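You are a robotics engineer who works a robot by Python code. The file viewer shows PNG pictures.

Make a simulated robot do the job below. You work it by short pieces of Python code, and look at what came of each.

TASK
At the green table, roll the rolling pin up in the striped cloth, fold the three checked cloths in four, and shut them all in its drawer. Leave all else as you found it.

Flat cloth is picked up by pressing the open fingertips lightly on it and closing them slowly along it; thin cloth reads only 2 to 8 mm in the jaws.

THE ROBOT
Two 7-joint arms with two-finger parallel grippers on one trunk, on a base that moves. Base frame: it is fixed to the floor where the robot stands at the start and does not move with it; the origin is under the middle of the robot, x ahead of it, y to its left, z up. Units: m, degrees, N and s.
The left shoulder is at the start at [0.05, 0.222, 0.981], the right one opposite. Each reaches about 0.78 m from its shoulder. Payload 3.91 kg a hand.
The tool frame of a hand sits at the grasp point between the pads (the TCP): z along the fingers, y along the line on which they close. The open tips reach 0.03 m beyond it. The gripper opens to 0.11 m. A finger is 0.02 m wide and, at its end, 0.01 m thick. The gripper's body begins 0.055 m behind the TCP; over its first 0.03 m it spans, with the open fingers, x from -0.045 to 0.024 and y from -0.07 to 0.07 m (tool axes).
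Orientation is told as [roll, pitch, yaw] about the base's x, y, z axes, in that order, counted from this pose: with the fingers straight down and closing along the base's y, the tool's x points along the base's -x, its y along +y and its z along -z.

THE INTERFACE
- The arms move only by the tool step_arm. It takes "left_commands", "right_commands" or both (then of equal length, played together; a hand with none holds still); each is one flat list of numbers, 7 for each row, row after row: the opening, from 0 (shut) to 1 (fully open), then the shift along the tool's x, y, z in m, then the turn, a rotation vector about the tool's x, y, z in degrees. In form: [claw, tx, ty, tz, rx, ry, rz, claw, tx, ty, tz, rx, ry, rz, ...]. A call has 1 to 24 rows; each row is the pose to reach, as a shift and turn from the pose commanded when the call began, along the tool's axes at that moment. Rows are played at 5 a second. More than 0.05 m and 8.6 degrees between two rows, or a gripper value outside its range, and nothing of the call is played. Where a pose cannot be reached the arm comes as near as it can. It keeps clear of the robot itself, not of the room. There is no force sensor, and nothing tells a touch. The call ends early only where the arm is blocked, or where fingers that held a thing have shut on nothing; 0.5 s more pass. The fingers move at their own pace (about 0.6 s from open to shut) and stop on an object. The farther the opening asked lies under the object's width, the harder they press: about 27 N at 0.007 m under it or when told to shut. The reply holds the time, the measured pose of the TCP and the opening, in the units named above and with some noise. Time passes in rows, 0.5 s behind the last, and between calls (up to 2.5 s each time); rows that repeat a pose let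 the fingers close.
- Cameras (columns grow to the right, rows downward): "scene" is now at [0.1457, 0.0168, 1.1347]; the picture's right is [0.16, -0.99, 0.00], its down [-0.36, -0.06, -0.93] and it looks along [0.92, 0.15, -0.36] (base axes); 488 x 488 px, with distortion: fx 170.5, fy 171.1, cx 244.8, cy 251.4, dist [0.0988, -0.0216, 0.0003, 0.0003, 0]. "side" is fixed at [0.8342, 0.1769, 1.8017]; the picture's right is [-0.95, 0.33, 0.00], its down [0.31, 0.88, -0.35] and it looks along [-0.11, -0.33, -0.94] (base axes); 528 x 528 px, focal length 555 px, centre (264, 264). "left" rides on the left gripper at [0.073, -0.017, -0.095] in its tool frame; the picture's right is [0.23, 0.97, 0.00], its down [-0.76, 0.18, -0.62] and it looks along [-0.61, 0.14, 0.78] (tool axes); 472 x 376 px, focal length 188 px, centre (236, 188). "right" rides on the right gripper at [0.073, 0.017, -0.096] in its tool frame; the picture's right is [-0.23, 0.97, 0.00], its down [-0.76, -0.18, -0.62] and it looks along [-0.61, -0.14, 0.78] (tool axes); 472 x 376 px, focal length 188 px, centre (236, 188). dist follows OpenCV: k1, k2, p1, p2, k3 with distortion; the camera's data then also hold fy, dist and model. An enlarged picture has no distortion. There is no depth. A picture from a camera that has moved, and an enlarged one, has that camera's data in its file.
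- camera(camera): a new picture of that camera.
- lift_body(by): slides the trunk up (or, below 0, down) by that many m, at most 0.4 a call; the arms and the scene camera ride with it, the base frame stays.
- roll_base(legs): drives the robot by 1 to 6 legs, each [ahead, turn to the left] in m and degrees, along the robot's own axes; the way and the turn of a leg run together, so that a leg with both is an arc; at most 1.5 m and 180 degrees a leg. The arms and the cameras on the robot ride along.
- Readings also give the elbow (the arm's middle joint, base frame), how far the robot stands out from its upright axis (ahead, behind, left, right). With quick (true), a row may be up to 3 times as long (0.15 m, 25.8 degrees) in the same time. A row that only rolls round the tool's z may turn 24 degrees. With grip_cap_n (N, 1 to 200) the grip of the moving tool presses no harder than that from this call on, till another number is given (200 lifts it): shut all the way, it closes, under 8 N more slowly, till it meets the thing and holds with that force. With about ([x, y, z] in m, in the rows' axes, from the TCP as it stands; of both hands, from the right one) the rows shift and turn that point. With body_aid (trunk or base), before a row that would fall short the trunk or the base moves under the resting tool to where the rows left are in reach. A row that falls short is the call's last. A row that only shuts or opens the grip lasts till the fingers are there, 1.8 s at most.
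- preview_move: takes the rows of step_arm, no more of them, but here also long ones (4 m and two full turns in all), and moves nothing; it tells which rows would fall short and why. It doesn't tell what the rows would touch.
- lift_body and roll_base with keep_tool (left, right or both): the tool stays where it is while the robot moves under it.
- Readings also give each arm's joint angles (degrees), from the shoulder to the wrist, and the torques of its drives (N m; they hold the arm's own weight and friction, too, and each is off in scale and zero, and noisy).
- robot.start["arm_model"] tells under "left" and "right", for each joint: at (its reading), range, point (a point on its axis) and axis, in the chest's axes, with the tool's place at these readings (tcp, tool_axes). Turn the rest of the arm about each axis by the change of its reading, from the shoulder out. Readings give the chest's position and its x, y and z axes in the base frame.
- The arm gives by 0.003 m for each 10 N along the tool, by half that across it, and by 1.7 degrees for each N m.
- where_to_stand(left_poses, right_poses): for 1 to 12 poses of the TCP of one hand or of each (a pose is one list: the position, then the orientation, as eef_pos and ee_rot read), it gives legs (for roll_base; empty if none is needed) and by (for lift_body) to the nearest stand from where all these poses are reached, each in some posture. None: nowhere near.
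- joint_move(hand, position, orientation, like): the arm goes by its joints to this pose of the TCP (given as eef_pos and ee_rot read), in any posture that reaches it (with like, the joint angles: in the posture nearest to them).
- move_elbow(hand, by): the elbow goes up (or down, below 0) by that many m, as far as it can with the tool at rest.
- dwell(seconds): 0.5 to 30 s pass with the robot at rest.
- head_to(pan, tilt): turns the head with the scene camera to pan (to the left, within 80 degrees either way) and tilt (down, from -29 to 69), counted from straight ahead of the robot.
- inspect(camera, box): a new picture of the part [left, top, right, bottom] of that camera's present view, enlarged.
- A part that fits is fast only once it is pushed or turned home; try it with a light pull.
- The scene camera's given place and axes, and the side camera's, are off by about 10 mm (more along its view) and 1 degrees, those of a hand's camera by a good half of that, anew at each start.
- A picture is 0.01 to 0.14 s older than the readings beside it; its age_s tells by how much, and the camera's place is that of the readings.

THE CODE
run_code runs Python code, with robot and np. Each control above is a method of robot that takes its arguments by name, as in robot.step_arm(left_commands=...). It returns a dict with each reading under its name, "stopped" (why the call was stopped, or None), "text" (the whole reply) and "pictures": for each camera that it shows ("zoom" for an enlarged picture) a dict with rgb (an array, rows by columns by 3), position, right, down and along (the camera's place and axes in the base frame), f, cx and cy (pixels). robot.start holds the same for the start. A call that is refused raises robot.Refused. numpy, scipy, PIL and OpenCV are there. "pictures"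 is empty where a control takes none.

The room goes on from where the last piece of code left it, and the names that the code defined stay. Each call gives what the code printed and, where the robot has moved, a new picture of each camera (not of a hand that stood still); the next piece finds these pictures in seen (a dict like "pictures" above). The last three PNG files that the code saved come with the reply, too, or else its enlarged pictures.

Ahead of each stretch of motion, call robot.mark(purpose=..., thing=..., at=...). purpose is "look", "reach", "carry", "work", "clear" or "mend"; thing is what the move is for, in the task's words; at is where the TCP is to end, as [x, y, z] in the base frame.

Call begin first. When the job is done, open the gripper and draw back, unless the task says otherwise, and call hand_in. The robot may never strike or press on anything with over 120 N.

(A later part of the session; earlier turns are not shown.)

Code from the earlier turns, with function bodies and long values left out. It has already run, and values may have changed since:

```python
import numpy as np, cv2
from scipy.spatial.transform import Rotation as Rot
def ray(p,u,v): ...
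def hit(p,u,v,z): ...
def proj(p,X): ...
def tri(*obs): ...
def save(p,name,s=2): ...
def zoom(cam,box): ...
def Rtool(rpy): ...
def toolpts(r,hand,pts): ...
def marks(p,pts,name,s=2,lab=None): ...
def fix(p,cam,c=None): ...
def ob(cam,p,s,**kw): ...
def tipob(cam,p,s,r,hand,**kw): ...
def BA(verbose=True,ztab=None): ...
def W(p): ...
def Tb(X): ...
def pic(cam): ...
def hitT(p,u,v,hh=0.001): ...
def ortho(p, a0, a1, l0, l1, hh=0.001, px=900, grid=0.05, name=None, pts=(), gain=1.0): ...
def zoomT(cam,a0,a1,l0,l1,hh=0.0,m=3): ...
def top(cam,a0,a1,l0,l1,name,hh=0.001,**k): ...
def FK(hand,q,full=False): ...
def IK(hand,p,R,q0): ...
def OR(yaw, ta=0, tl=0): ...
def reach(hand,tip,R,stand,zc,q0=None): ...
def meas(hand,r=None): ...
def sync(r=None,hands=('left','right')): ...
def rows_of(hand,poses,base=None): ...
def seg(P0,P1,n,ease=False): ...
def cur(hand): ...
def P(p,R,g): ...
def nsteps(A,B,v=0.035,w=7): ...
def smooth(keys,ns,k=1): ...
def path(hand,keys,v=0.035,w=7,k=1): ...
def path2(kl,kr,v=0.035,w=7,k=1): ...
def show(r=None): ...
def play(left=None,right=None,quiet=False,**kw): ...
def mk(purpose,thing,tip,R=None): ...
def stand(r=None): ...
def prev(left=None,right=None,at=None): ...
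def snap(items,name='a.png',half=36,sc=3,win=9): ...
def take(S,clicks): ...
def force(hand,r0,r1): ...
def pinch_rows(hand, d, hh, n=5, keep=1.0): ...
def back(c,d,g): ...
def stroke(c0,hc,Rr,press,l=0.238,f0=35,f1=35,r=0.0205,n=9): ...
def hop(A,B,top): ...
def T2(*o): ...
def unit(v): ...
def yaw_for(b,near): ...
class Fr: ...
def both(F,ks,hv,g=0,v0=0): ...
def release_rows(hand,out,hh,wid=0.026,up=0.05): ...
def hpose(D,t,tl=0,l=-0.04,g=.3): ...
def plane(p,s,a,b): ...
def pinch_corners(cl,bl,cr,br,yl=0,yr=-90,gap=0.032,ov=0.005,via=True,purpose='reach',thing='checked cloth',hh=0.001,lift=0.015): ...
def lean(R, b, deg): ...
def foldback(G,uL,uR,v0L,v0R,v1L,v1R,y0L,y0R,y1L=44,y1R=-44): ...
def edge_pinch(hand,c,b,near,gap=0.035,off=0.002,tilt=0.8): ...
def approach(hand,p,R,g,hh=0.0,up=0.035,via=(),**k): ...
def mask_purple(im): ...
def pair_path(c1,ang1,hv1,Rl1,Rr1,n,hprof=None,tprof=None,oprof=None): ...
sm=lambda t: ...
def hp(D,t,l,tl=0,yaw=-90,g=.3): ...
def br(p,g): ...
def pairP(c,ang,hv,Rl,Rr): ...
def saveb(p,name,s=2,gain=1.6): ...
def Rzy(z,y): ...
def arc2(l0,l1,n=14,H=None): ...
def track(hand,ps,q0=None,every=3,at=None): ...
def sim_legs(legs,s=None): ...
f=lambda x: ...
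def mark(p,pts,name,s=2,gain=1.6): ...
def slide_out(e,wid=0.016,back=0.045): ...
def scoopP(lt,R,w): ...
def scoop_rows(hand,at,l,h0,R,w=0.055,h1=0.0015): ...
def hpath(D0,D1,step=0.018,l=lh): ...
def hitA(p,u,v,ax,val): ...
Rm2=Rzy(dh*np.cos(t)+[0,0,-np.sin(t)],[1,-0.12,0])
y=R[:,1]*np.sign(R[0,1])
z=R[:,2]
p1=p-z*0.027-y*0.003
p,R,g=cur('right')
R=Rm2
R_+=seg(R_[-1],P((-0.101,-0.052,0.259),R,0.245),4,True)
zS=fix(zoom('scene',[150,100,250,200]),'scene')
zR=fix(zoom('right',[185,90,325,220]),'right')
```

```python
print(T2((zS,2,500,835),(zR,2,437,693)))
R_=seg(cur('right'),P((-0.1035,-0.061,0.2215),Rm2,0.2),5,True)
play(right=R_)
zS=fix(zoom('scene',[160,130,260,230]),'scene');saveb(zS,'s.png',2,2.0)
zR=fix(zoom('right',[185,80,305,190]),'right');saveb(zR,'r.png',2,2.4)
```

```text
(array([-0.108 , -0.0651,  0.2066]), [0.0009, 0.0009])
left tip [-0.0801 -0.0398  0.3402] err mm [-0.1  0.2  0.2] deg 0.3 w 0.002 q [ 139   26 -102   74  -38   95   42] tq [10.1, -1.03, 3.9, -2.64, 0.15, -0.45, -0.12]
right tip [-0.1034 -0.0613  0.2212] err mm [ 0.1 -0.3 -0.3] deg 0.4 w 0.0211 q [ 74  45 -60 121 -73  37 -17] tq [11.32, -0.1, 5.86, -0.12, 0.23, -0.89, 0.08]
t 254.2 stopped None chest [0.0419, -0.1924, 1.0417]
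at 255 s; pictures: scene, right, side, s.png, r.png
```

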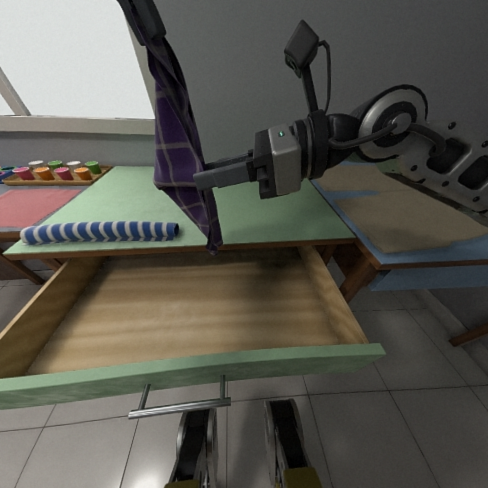

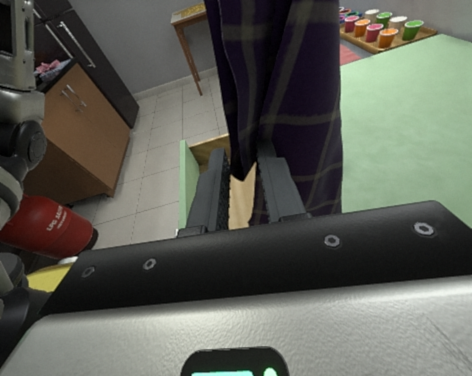

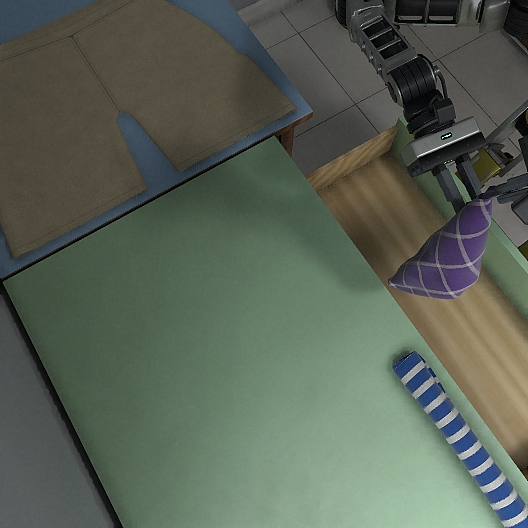

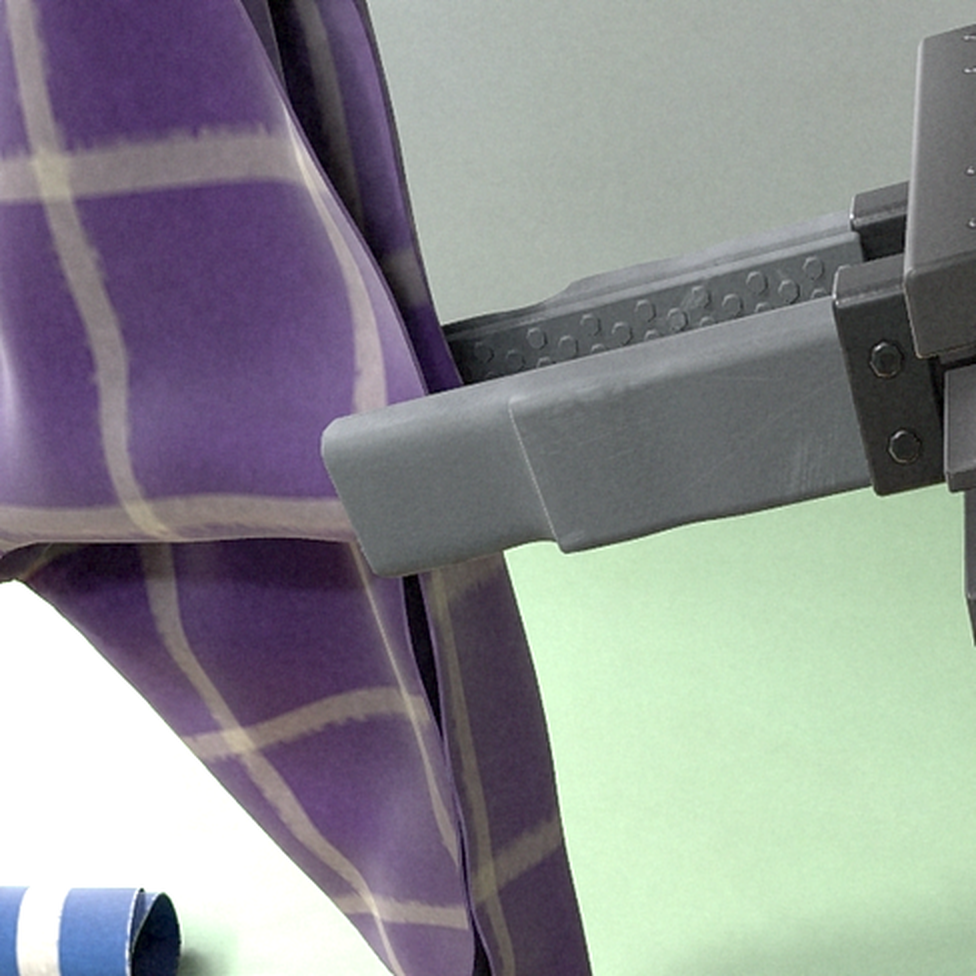

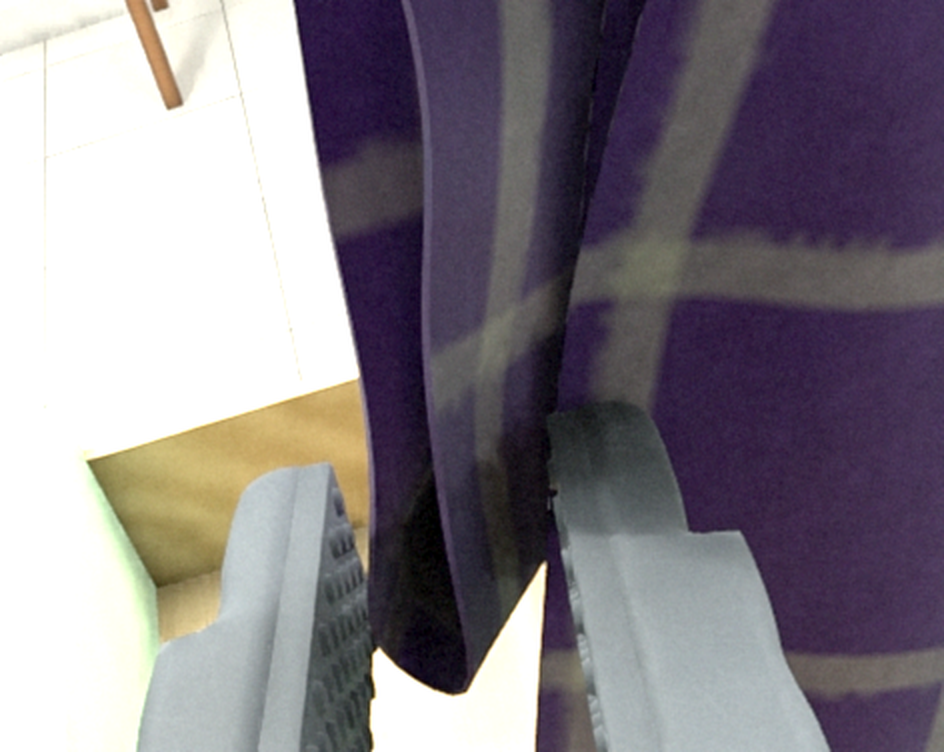

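```python
p,R,g=cur('right');y=R[:,1]*np.sign(R[0,1])
play(right=[P(p+y*0.004,R,0.0125/0.11),P(p+y*0.008,R,0),P(p+y*0.008,R,0)])
zS=fix(zoom('scene',[160,130,260,230]),'scene');saveb(zS,'s.png',2,2.0)
zR=fix(zoom('right',[185,80,305,190]),'right');saveb(zR,'r.png',2,2.4)
print(np.linalg.norm(cur('left')[0]-cur('right')[0]))
```

```text
left tip [-0.0801 -0.0398  0.3402] err mm [-0.1  0.2  0.2] deg 0.3 w 0.002 q [ 139   26 -102   74  -38   95   42] tq [9.98, -0.82, 3.82, -2.74, 0.18, -0.48, -0.11]
right tip [-0.0951 -0.0627  0.2217] err mm [ 0.5 -0.8  0.2] deg 0.3 w 0.0027 q [ 73  45 -60 119 -72  38 -19] tq [11.88, -0.22, 5.73, 0.46, 0.13, -0.97, 0.11]
t 255.7 stopped None chest [0.042, -0.1924, 1.0417]
0.1215162997414615
at 257 s; pictures: scene, right, side, s.png, r.png
```

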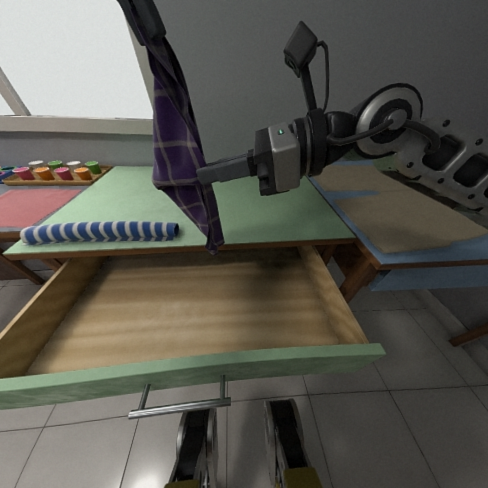

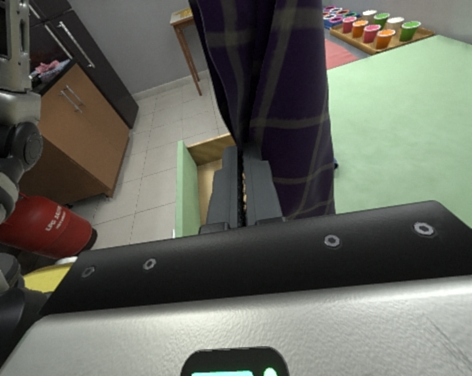

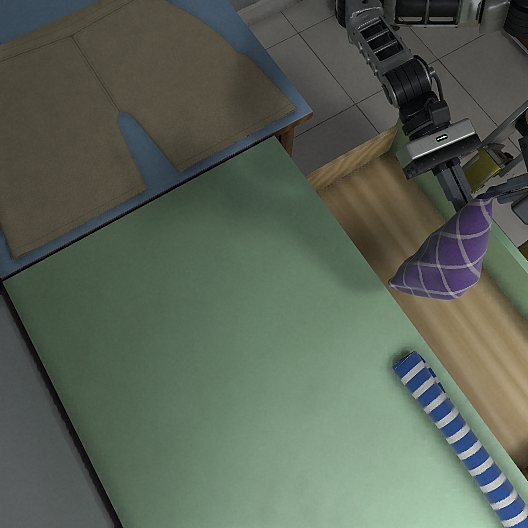

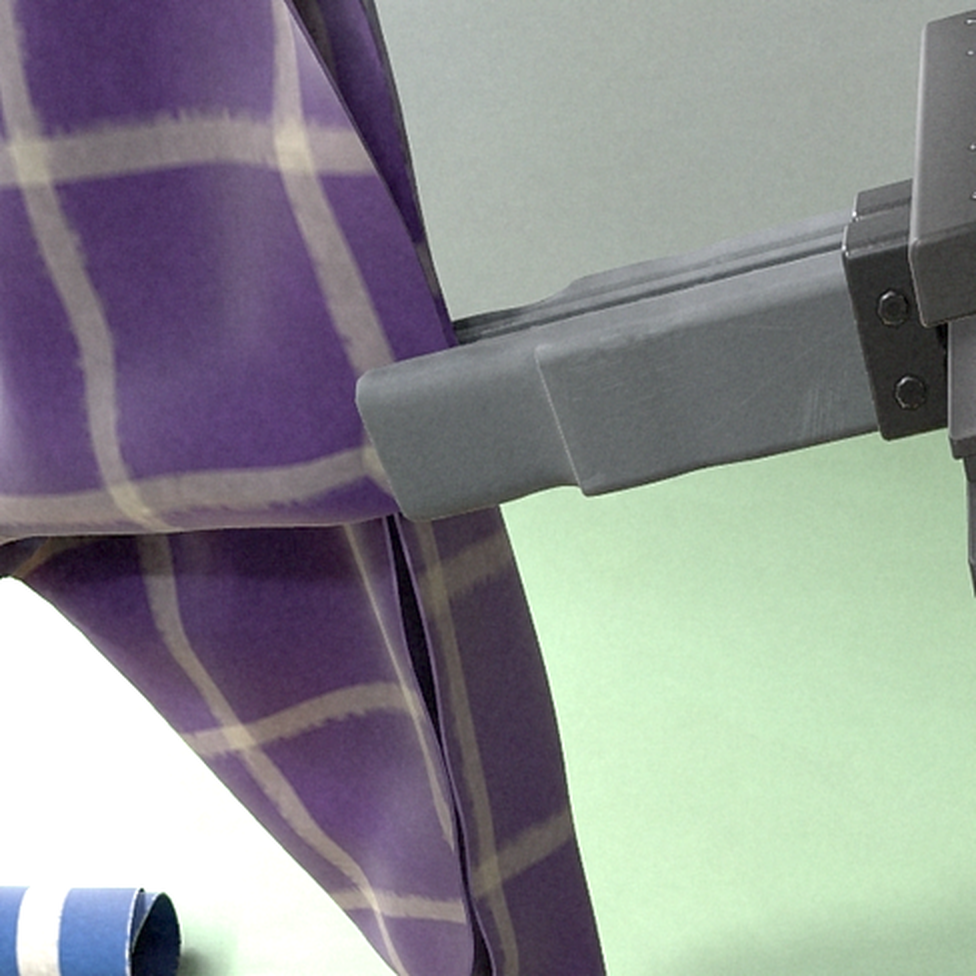

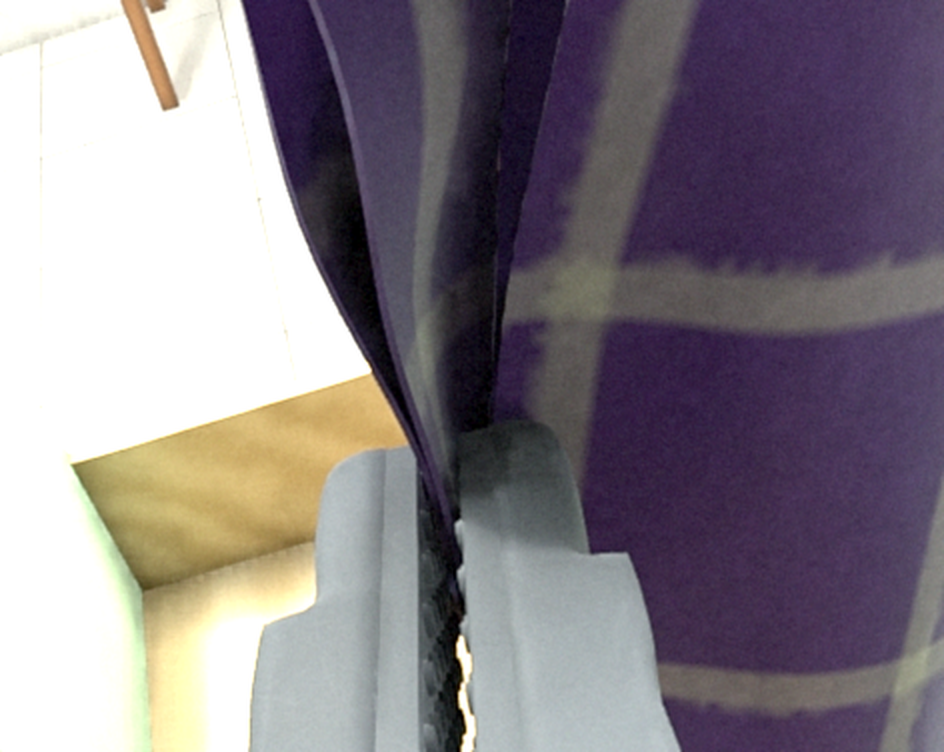

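```python
lc=0.085
Le=P((-0.14,lc+0.061,0.20),OR(258,0,-12),0);Re=P((-0.14,lc-0.061,0.20),OR(-90,0,17),0)
n=18;L=seg(cur('left'),Le,n,True);R_=seg(cur('right'),Re,n,True)
for i in range(n):
    c=(L[i][0]+R_[i][0])/2;d=L[i][0]-R_[i][0];d=d/np.linalg.norm(d)*(0.0595+0.0015*((i+1)/n)**2)
    L[i]=(c+d,L[i][1],0);R_[i]=(c-d,R_[i][1],0)
t=prev(left=L,right=R_)
if 'every row' in t:
    mk('carry','purple checked cloth',Le[0],Le[1]);play(left=L,right=R_)
```

```text
every row is in reach
left tip [-0.141   0.1452  0.2009] err mm [-1.  -0.8  0.9] deg 0.4 w 0.002 q [ 147   62 -120  111  -51   93  124] tq [7.52, -6.71, 3.51, -2.41, -0.6, 0.81, -0.04]
right tip [-0.1402  0.025   0.1993] err mm [-0.2  1.  -0.7] deg 0.4 w 0.0027 q [111   2 -78  86 -68  86  -2] tq [13.0, 2.87, 5.17, -1.9, 0.02, 0.66, 0.1]
t 260.5 stopped None chest [0.0419, -0.1923, 1.042]
at 261 s; pictures: scene, right, left, side
```

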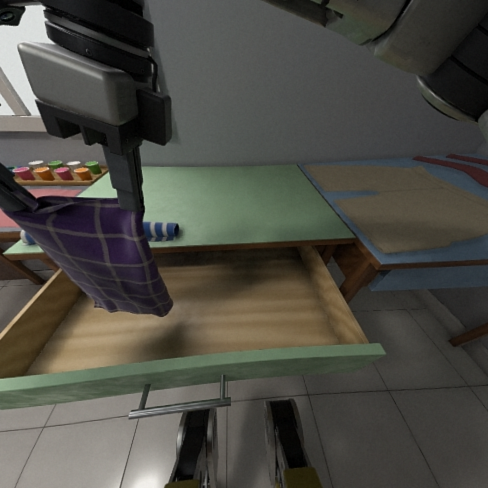

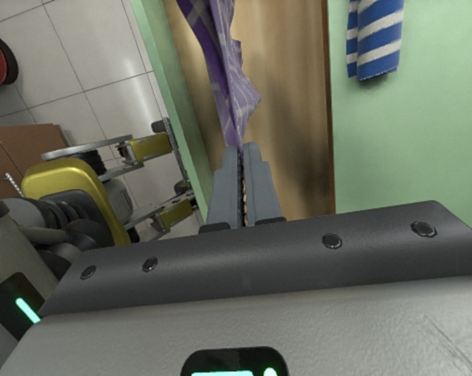

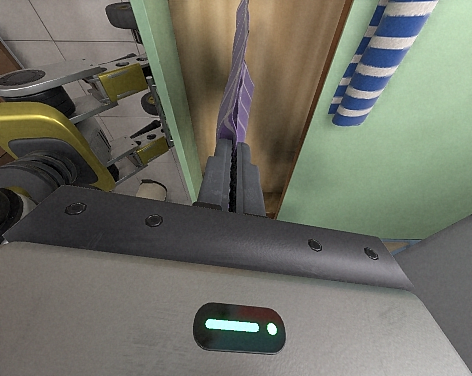

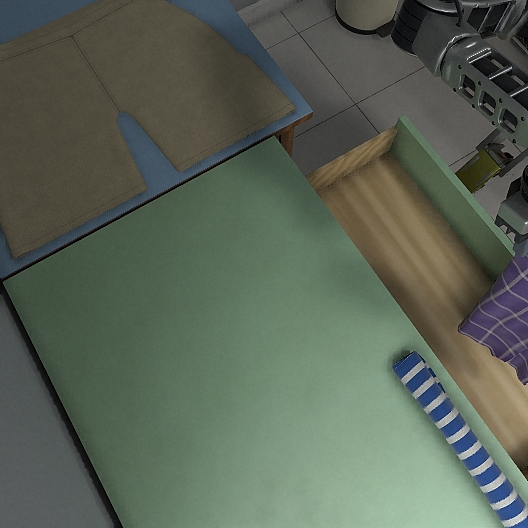

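```python
zS=fix(zoom('scene',[20,130,260,370]),'scene');saveb(zS,'s.png',2,1.8)
pL=pic('left');saveb(pL,'l.png',2,1.4);pR=pic('right');saveb(pR,'r.png',2,1.7)
```

```text
at 261 s; pictures: s.png, l.png, r.png
```

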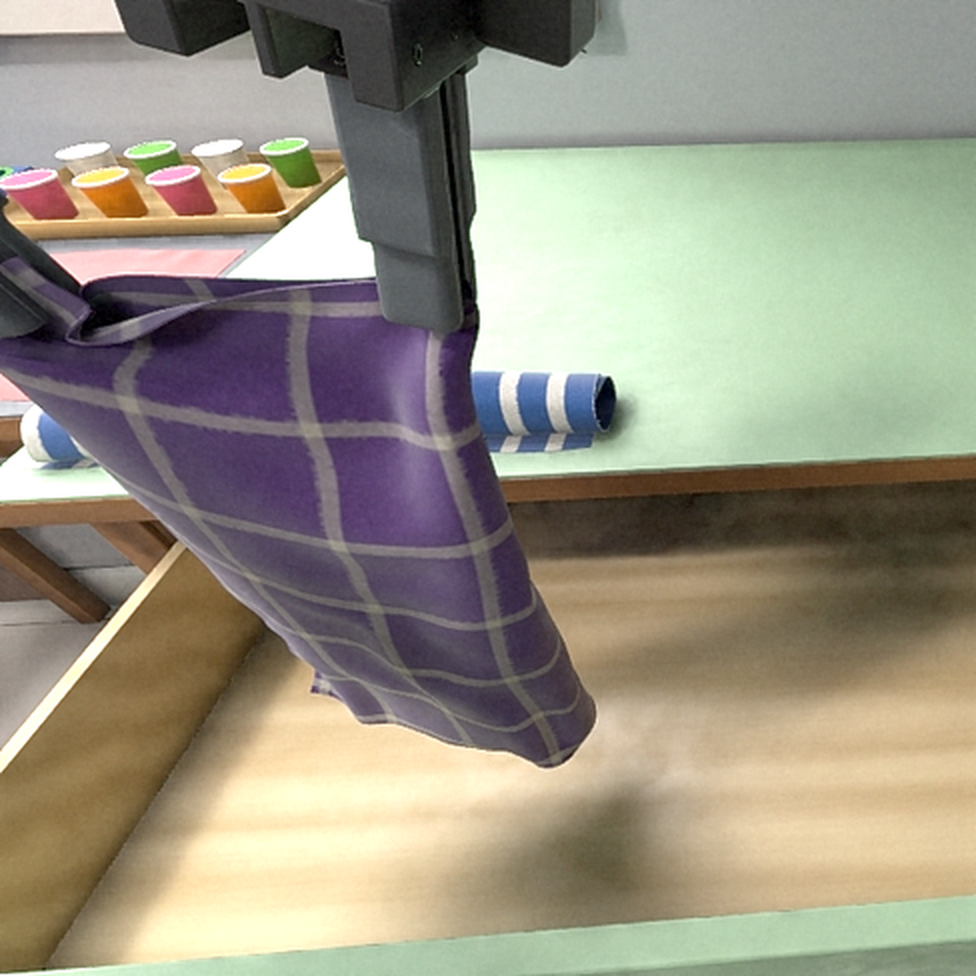

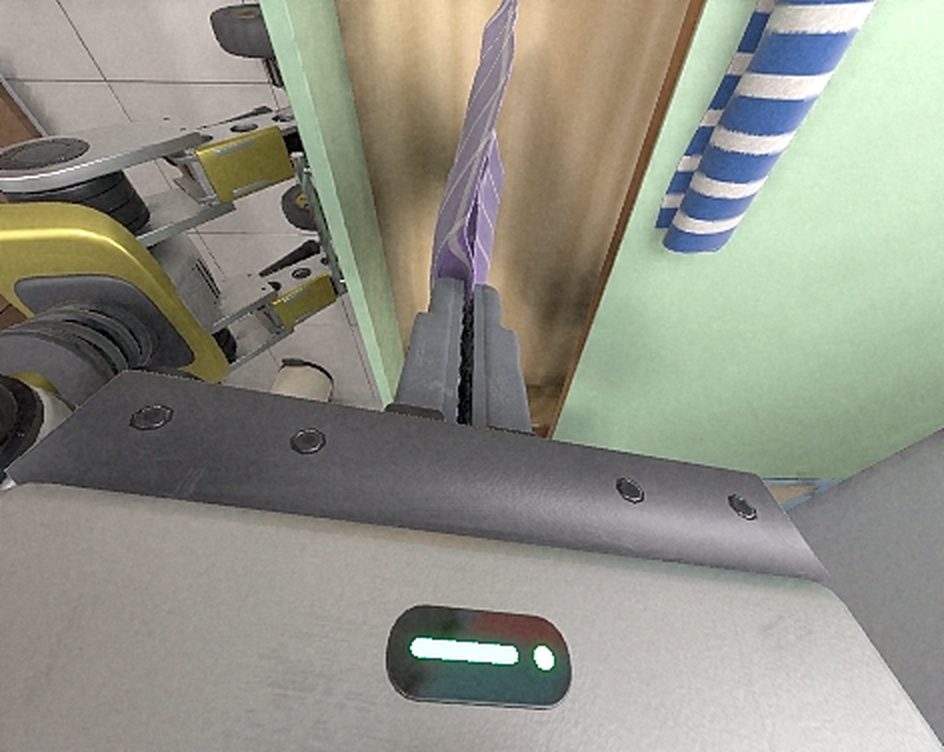

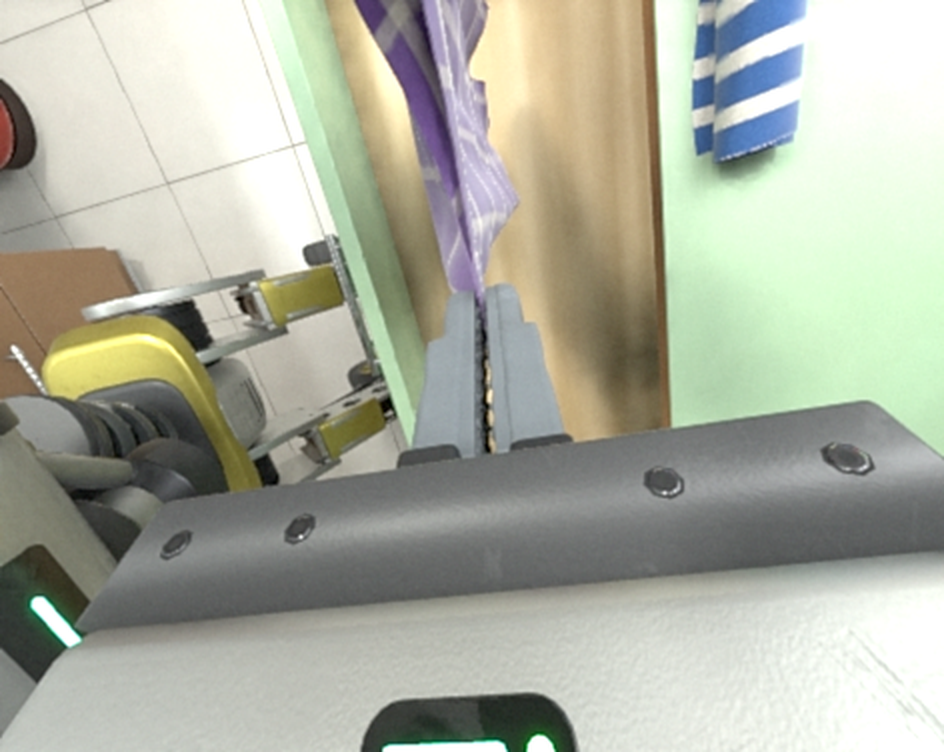

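```python
def pr2(u,h,hv=0.063,tL=-32,ta=0,lc=0.085,yl=258):return P((u,lc+hv,h),OR(yl,ta,tL),0),P((u,lc-hv,h),OR(-90,ta,15),0)
ks=[pr2(-0.07,0.195,0.062,-22),pr2(-0.042,0.172,0.063,-28),pr2(-0.05,0.156),pr2(-0.075,0.138),pr2(-0.10,0.118),pr2(-0.165,0.05),pr2(-0.226,-0.018)]
L,R_=path2([k[0] for k in ks],[k[1] for k in ks],v=0.02);print(len(L))
kf=[pr2(-0.19,-0.045),pr2(-0.14,-0.095,ta=3),pr2(-0.09,-0.132,ta=8)]
t=prev(left=L[::2]+[k[0] for k in kf],right=R_[::2]+[k[1] for k in kf]);track('left',L+[k[0] for k in kf],every=5)
```

```text
21
every row is in reach
0 [ 144.   62. -120.  107.  -51.   92.  121.] 0.0 elbow [-0.343  0.376  0.345] wrist [-0.123  0.201  0.412]
5 [ 131.   59. -120.   91.  -45.   83.  106.] 0.0 elbow [-0.309  0.368  0.327] wrist [-0.048  0.251  0.365]
10 [ 130.   72. -122.  107.  -50.   76.  107.] 0.0 elbow [-0.354  0.4    0.285] wrist [-0.1    0.265  0.304]
15 [ 128.   87. -126.  123.  -61.   72.  110.] 0.0 elbow [-0.409  0.419  0.235] wrist [-0.165  0.265  0.237]
20 [ 122.  101. -132.  134.  -74.   68.  108.] 0.0 elbow [-0.47   0.418  0.192] wrist [-0.226  0.265  0.169]
23 [  95.   68. -131.  104.  -59.   33.   87.] 0.0 elbow [-0.315  0.391  0.223] wrist [-0.119  0.264  0.053]
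at 261 s; pictures: scene, side
```

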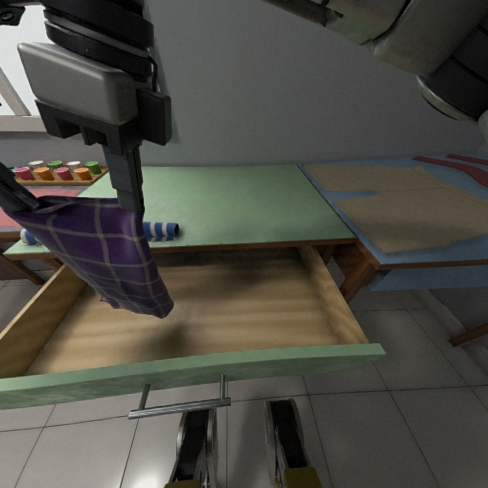

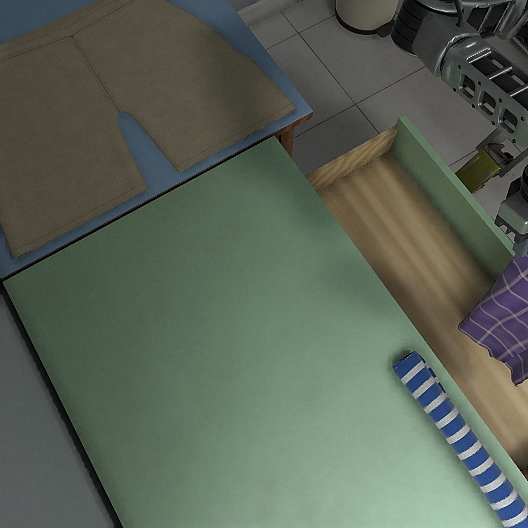

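```python
mk('work','purple checked cloth',L[-1][0],L[-1][1]);play(left=L,right=R_)
zS=fix(zoom('scene',[40,230,260,420]),'scene');saveb(zS,'s.png',2,1.8)
zD=fix(zoom('side',[408,270,528,420]),'side');saveb(zD,'d.png')
```

```text
left tip [-0.2273  0.1471 -0.0163] err mm [-1.3 -0.9  1.7] deg 0.3 w 0.002 q [ 112  100 -123  134  -73   67  108] tq [3.75, -3.35, 4.42, -0.1, -0.32, 0.25, -0.01]
right tip [-0.2263  0.0234 -0.0177] err mm [-0.3  1.4  0.3] deg 0.3 w 0.0027 q [ 95   0 -99 111 -94  66  22] tq [11.2, 1.23, 5.09, 0.11, 0.29, 0.6, 0.04]
t 265.7 stopped None chest [0.042, -0.1925, 1.0414]
at 266 s; pictures: scene, right, left, side, s.png, d.png
```

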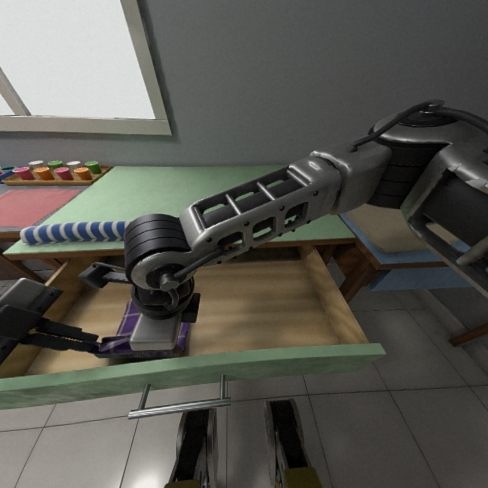

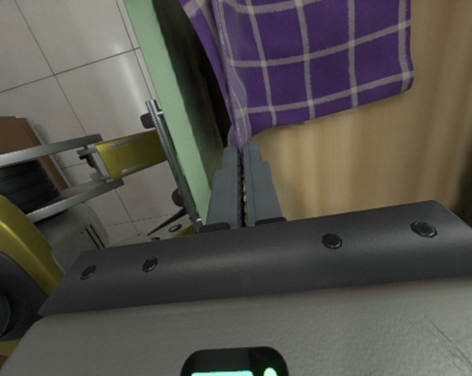

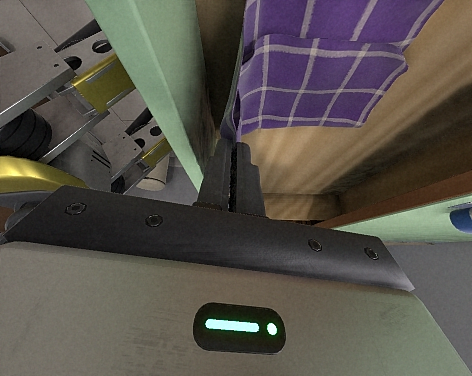

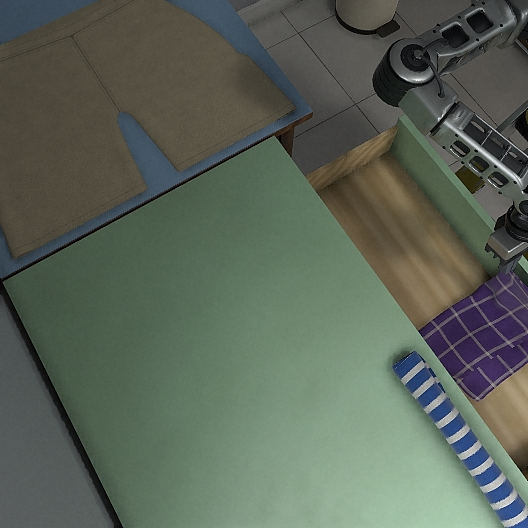

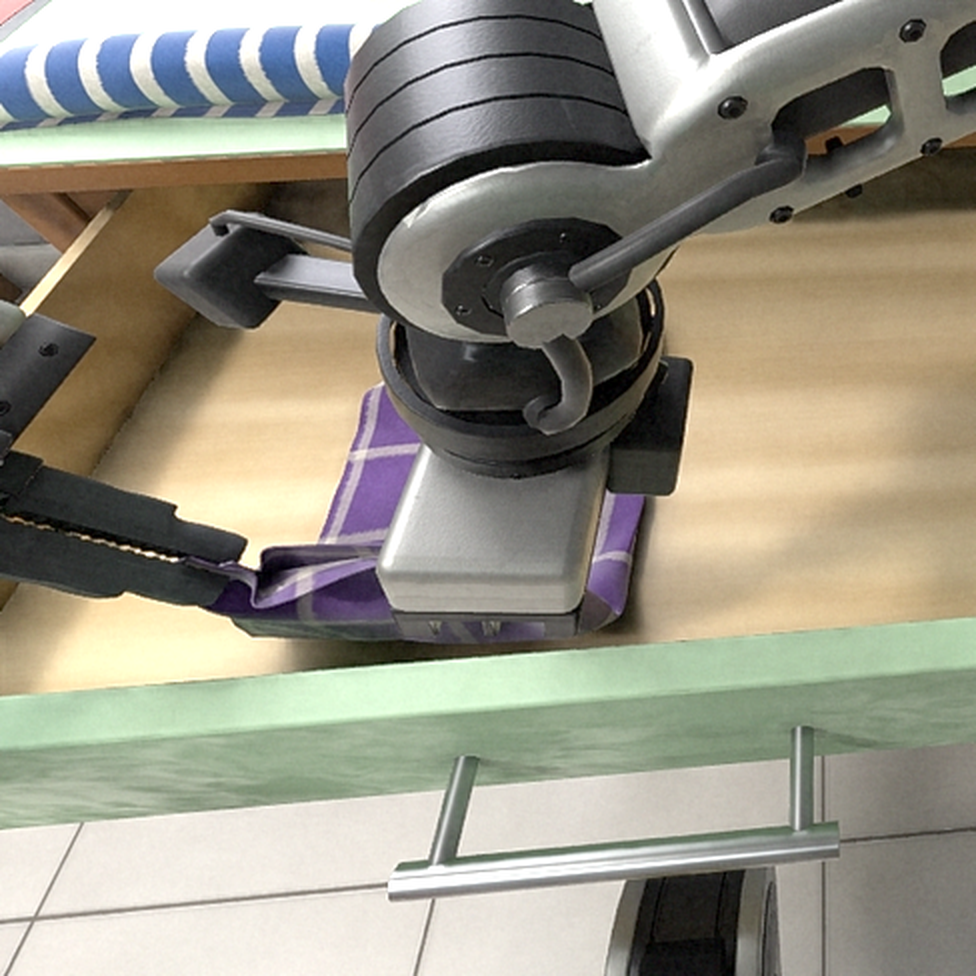

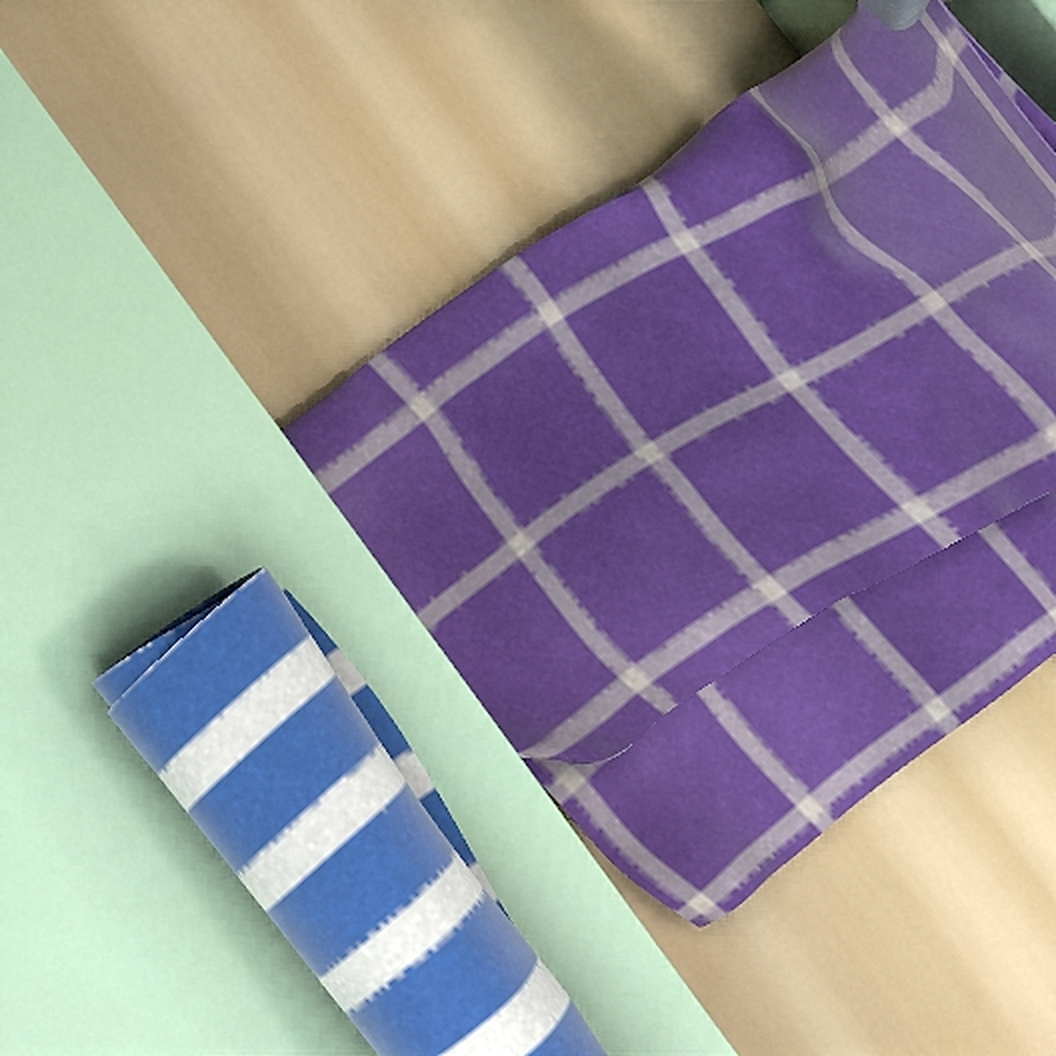

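```python
zR=fix(zoom('right',[180,0,440,190]),'right');saveb(zR,'r.png',2,1.7)
zL=fix(zoom('left',[200,0,460,190]),'left');saveb(zL,'l.png',2,1.5)
for n,uv in[('fold',(285,428)),('fold2',(640,183)),('upper hem',(670,712)),('upper hem2',(958,542)),('lower hem',(703,925)),('lower hem2',(1050,655)),('x',(635,680)),('x',(918,512)),('x',(812,810))]:print(n,hitT(zD,uv[0]/2,uv[1]/2,-0.143))
print(T2((zS,2,360,455),(zD,2,812,810)),T2((zS,2,375,398),(zD,2,700,908)))
```

```text
fold [-0.0555  0.0275 -0.143 ]
fold2 [-0.1923  0.024  -0.143 ]
upper hem [-0.099   0.1524 -0.143 ]
upper hem2 [-0.202   0.1584 -0.143 ]
lower hem [-0.0688  0.2039 -0.143 ]
lower hem2 [-0.2029  0.1978 -0.143 ]
x [-0.0962  0.1399 -0.143 ]
x [-0.1979  0.1454 -0.143 ]
x [-0.1157  0.1955 -0.143 ]
(array([-0.1152,  0.1951, -0.1425]), [0.0004, 0.0004]) (array([-0.0738,  0.2018, -0.1476]), [0.0017, 0.0017])
at 266 s; pictures: r.png, l.png
```

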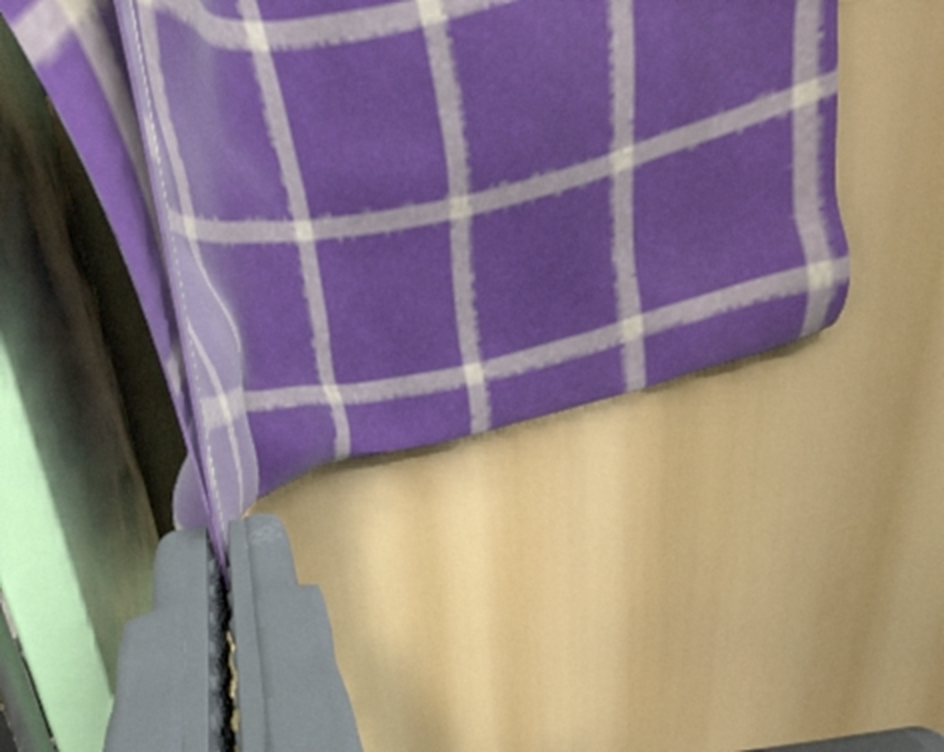

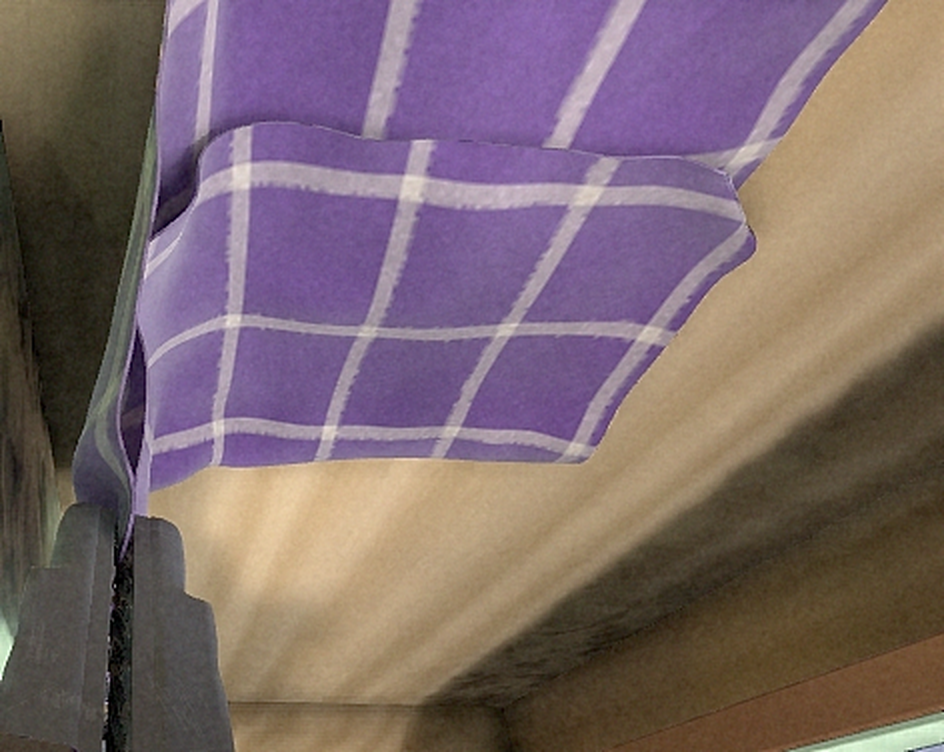

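```python
k1=pr2(-0.19,0.07,0.062,-28,lc=0.08);k2=pr2(-0.14,0.19,0.06,-18,lc=0.06)
Lh=Rot.from_rotvec(np.radians(10)*unit([-0.866,0.5,0])).as_matrix()@OR(150)
print(Lh[:,2],Lh[:,1])
kl=[k1[0],k2[0],P((-0.13,0.10,0.22),OR(245,0,-15),0),P((-0.10,0.02,0.30),OR(195,0,-10),0),P((-0.085,-0.01,0.34),Lh,0)]
kr=[k1[1],k2[1],P((-0.135,-0.005,0.19),OR(-90,0,25),0),P((-0.135,-0.09,0.20),OR(-90,0,48),0.4),P((-0.12,-0.15,0.13),OR(-90,0,68),0.4)]
L,R_=path2(kl,kr)
i0=[i for i,x in enumerate(R_) if x[2]>0][0]
R_=[(p,R,0 if i<i0 else 0.4) for i,(p,R,g) in enumerate(R_)]
print(len(L),i0);t=prev(left=L,right=R_)
if 'every row' in t:
    mk('mend','purple checked cloth',L[-1][0],L[-1][1]);play(left=L[:i0+1],right=R_[:i0+1],quiet=True) if False else None
    try: play(left=L,right=R_)
    except RuntimeError: pass
```

```text
[-0.0868 -0.1504 -0.9848] [-0.4924 -0.8529  0.1736]
24 9
every row is in reach
left tip [-0.0849 -0.0103  0.3405] err mm [ 0.1 -0.3  0.5] deg 0.4 w 0.002 q [135  21 -98  65 -43 111  24] tq [10.64, 0.42, 3.41, -2.15, 0.1, -0.32, -0.05]
right tip [-0.1205 -0.1505  0.1298] err mm [-0.5 -0.5 -0.2] deg 0.4 w 0.0435 q [ 61  60 -58 120 -54  48 -49] tq [10.57, 1.86, 5.51, 0.64, 0.45, -0.59, 0.09]
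t 270.9 stopped None chest [0.0419, -0.1924, 1.0425]
at 271 s; pictures: scene, right, left, side
```

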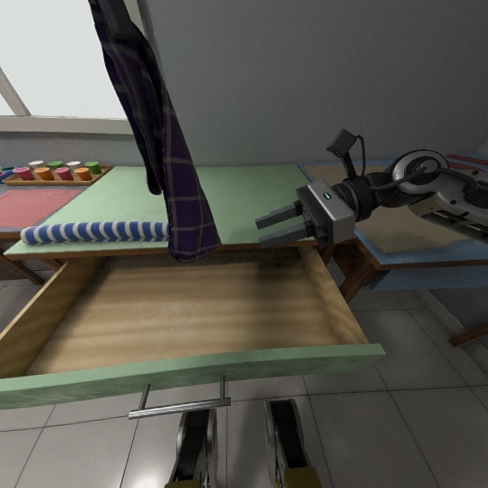

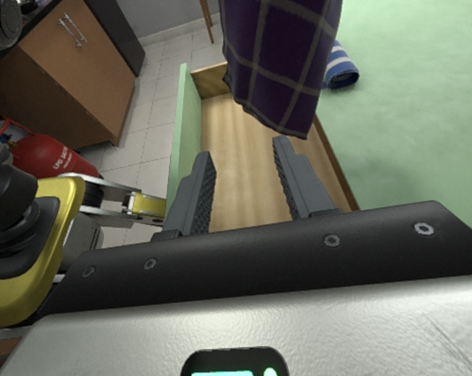

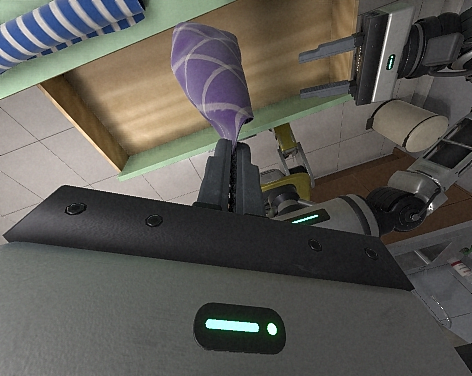

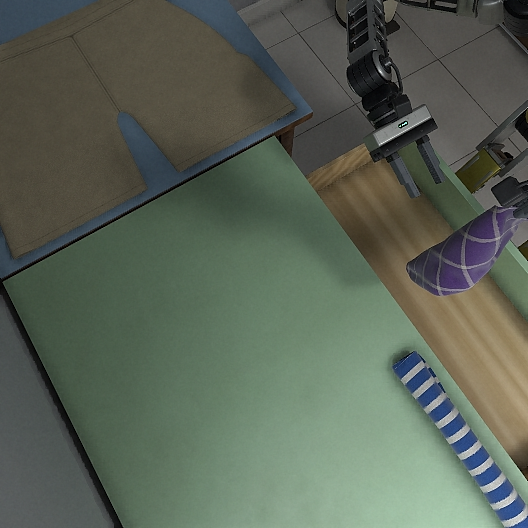

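```python
zS=fix(zoom('scene',[90,140,270,310]),'scene');saveb(zS,'s.png',2,1.9)
pR=pic('right');saveb(pR,'r.png',2,2.0)
zD=fix(zoom('side',[390,180,528,350]),'side');saveb(zD,'d.png')
```

```text
at 274 s; pictures: s.png, r.png, d.png
```

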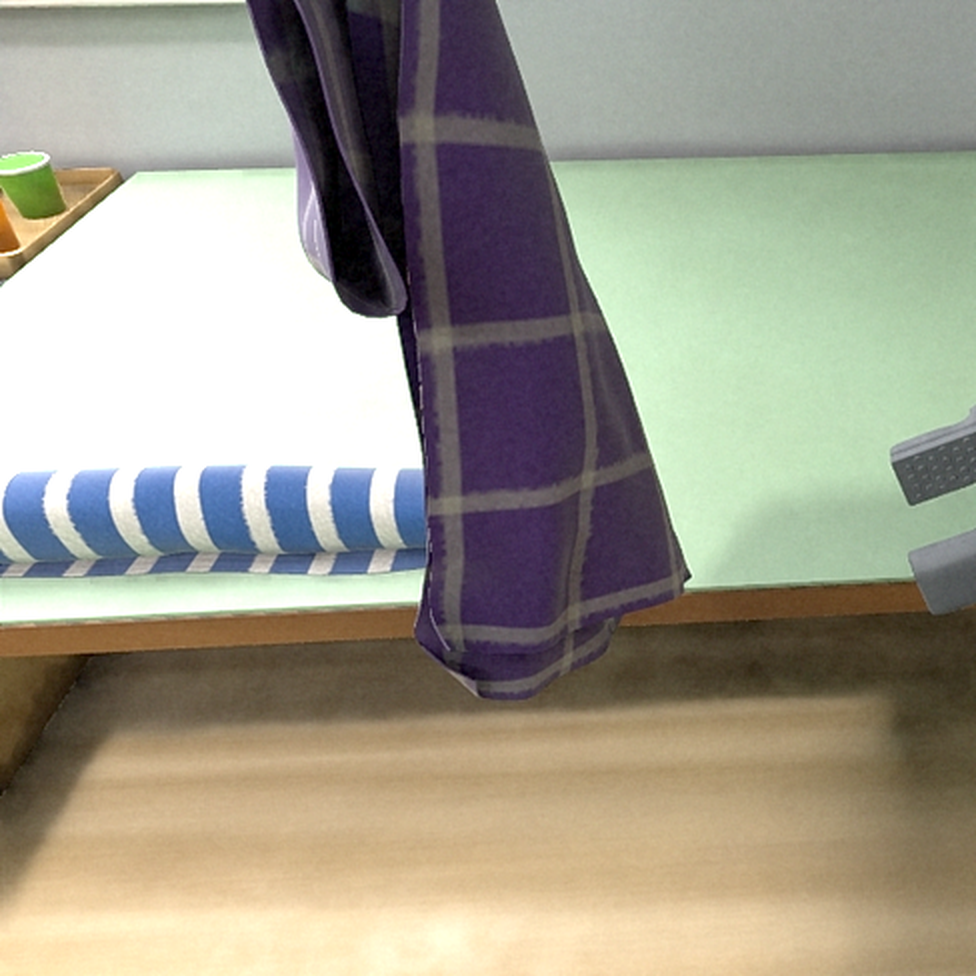

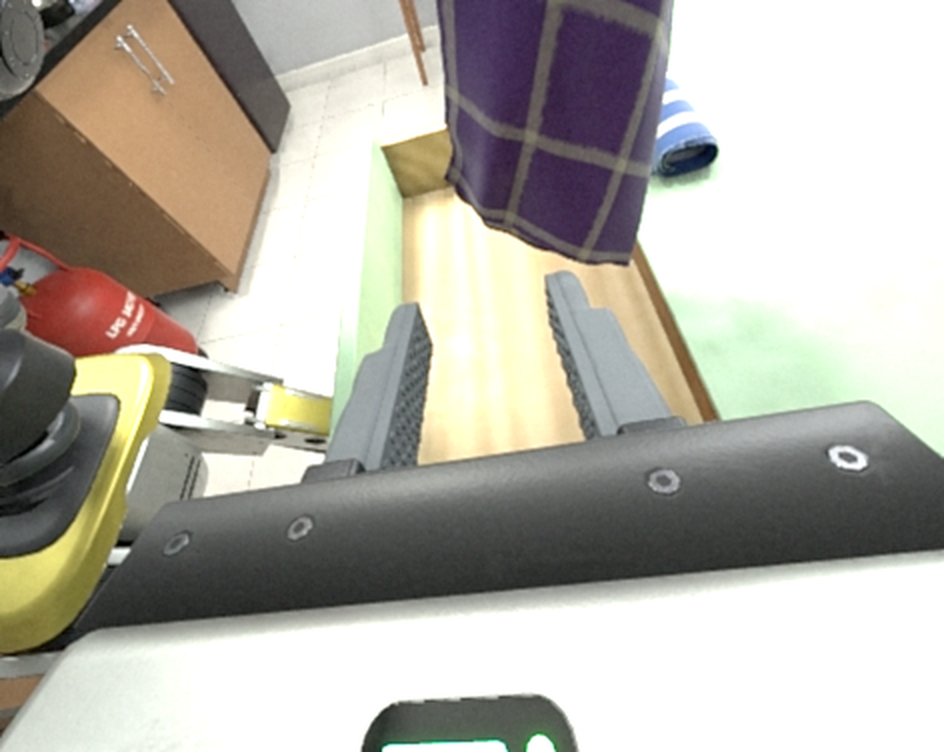

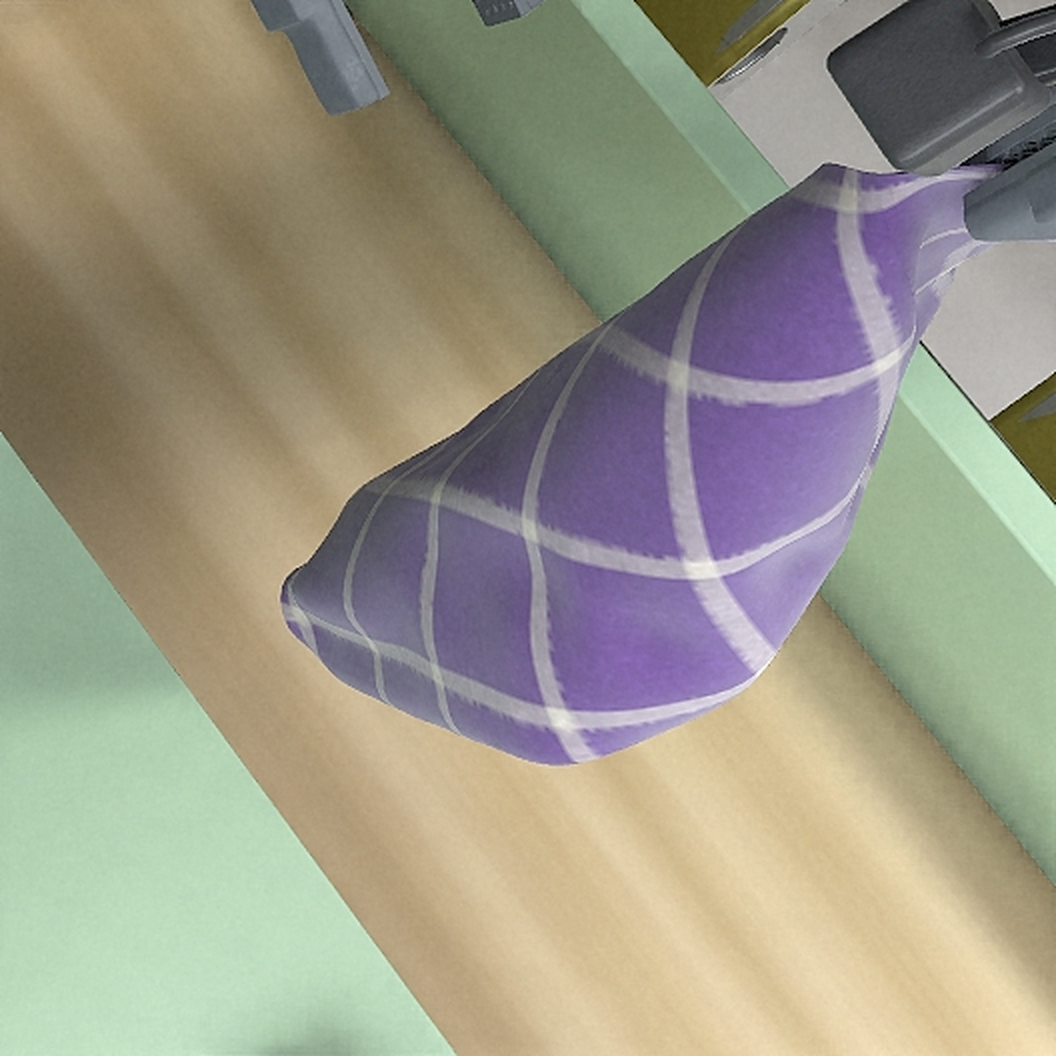

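```python
zS=fix(zoom('scene',[150,220,230,280]),'scene');saveb(zS,'s.png',2,2.2)
zR=fix(zoom('right',[205,40,325,140]),'right');saveb(zR,'r.png',2,2.4)
```

```text
at 275 s; pictures: s.png, r.png
```

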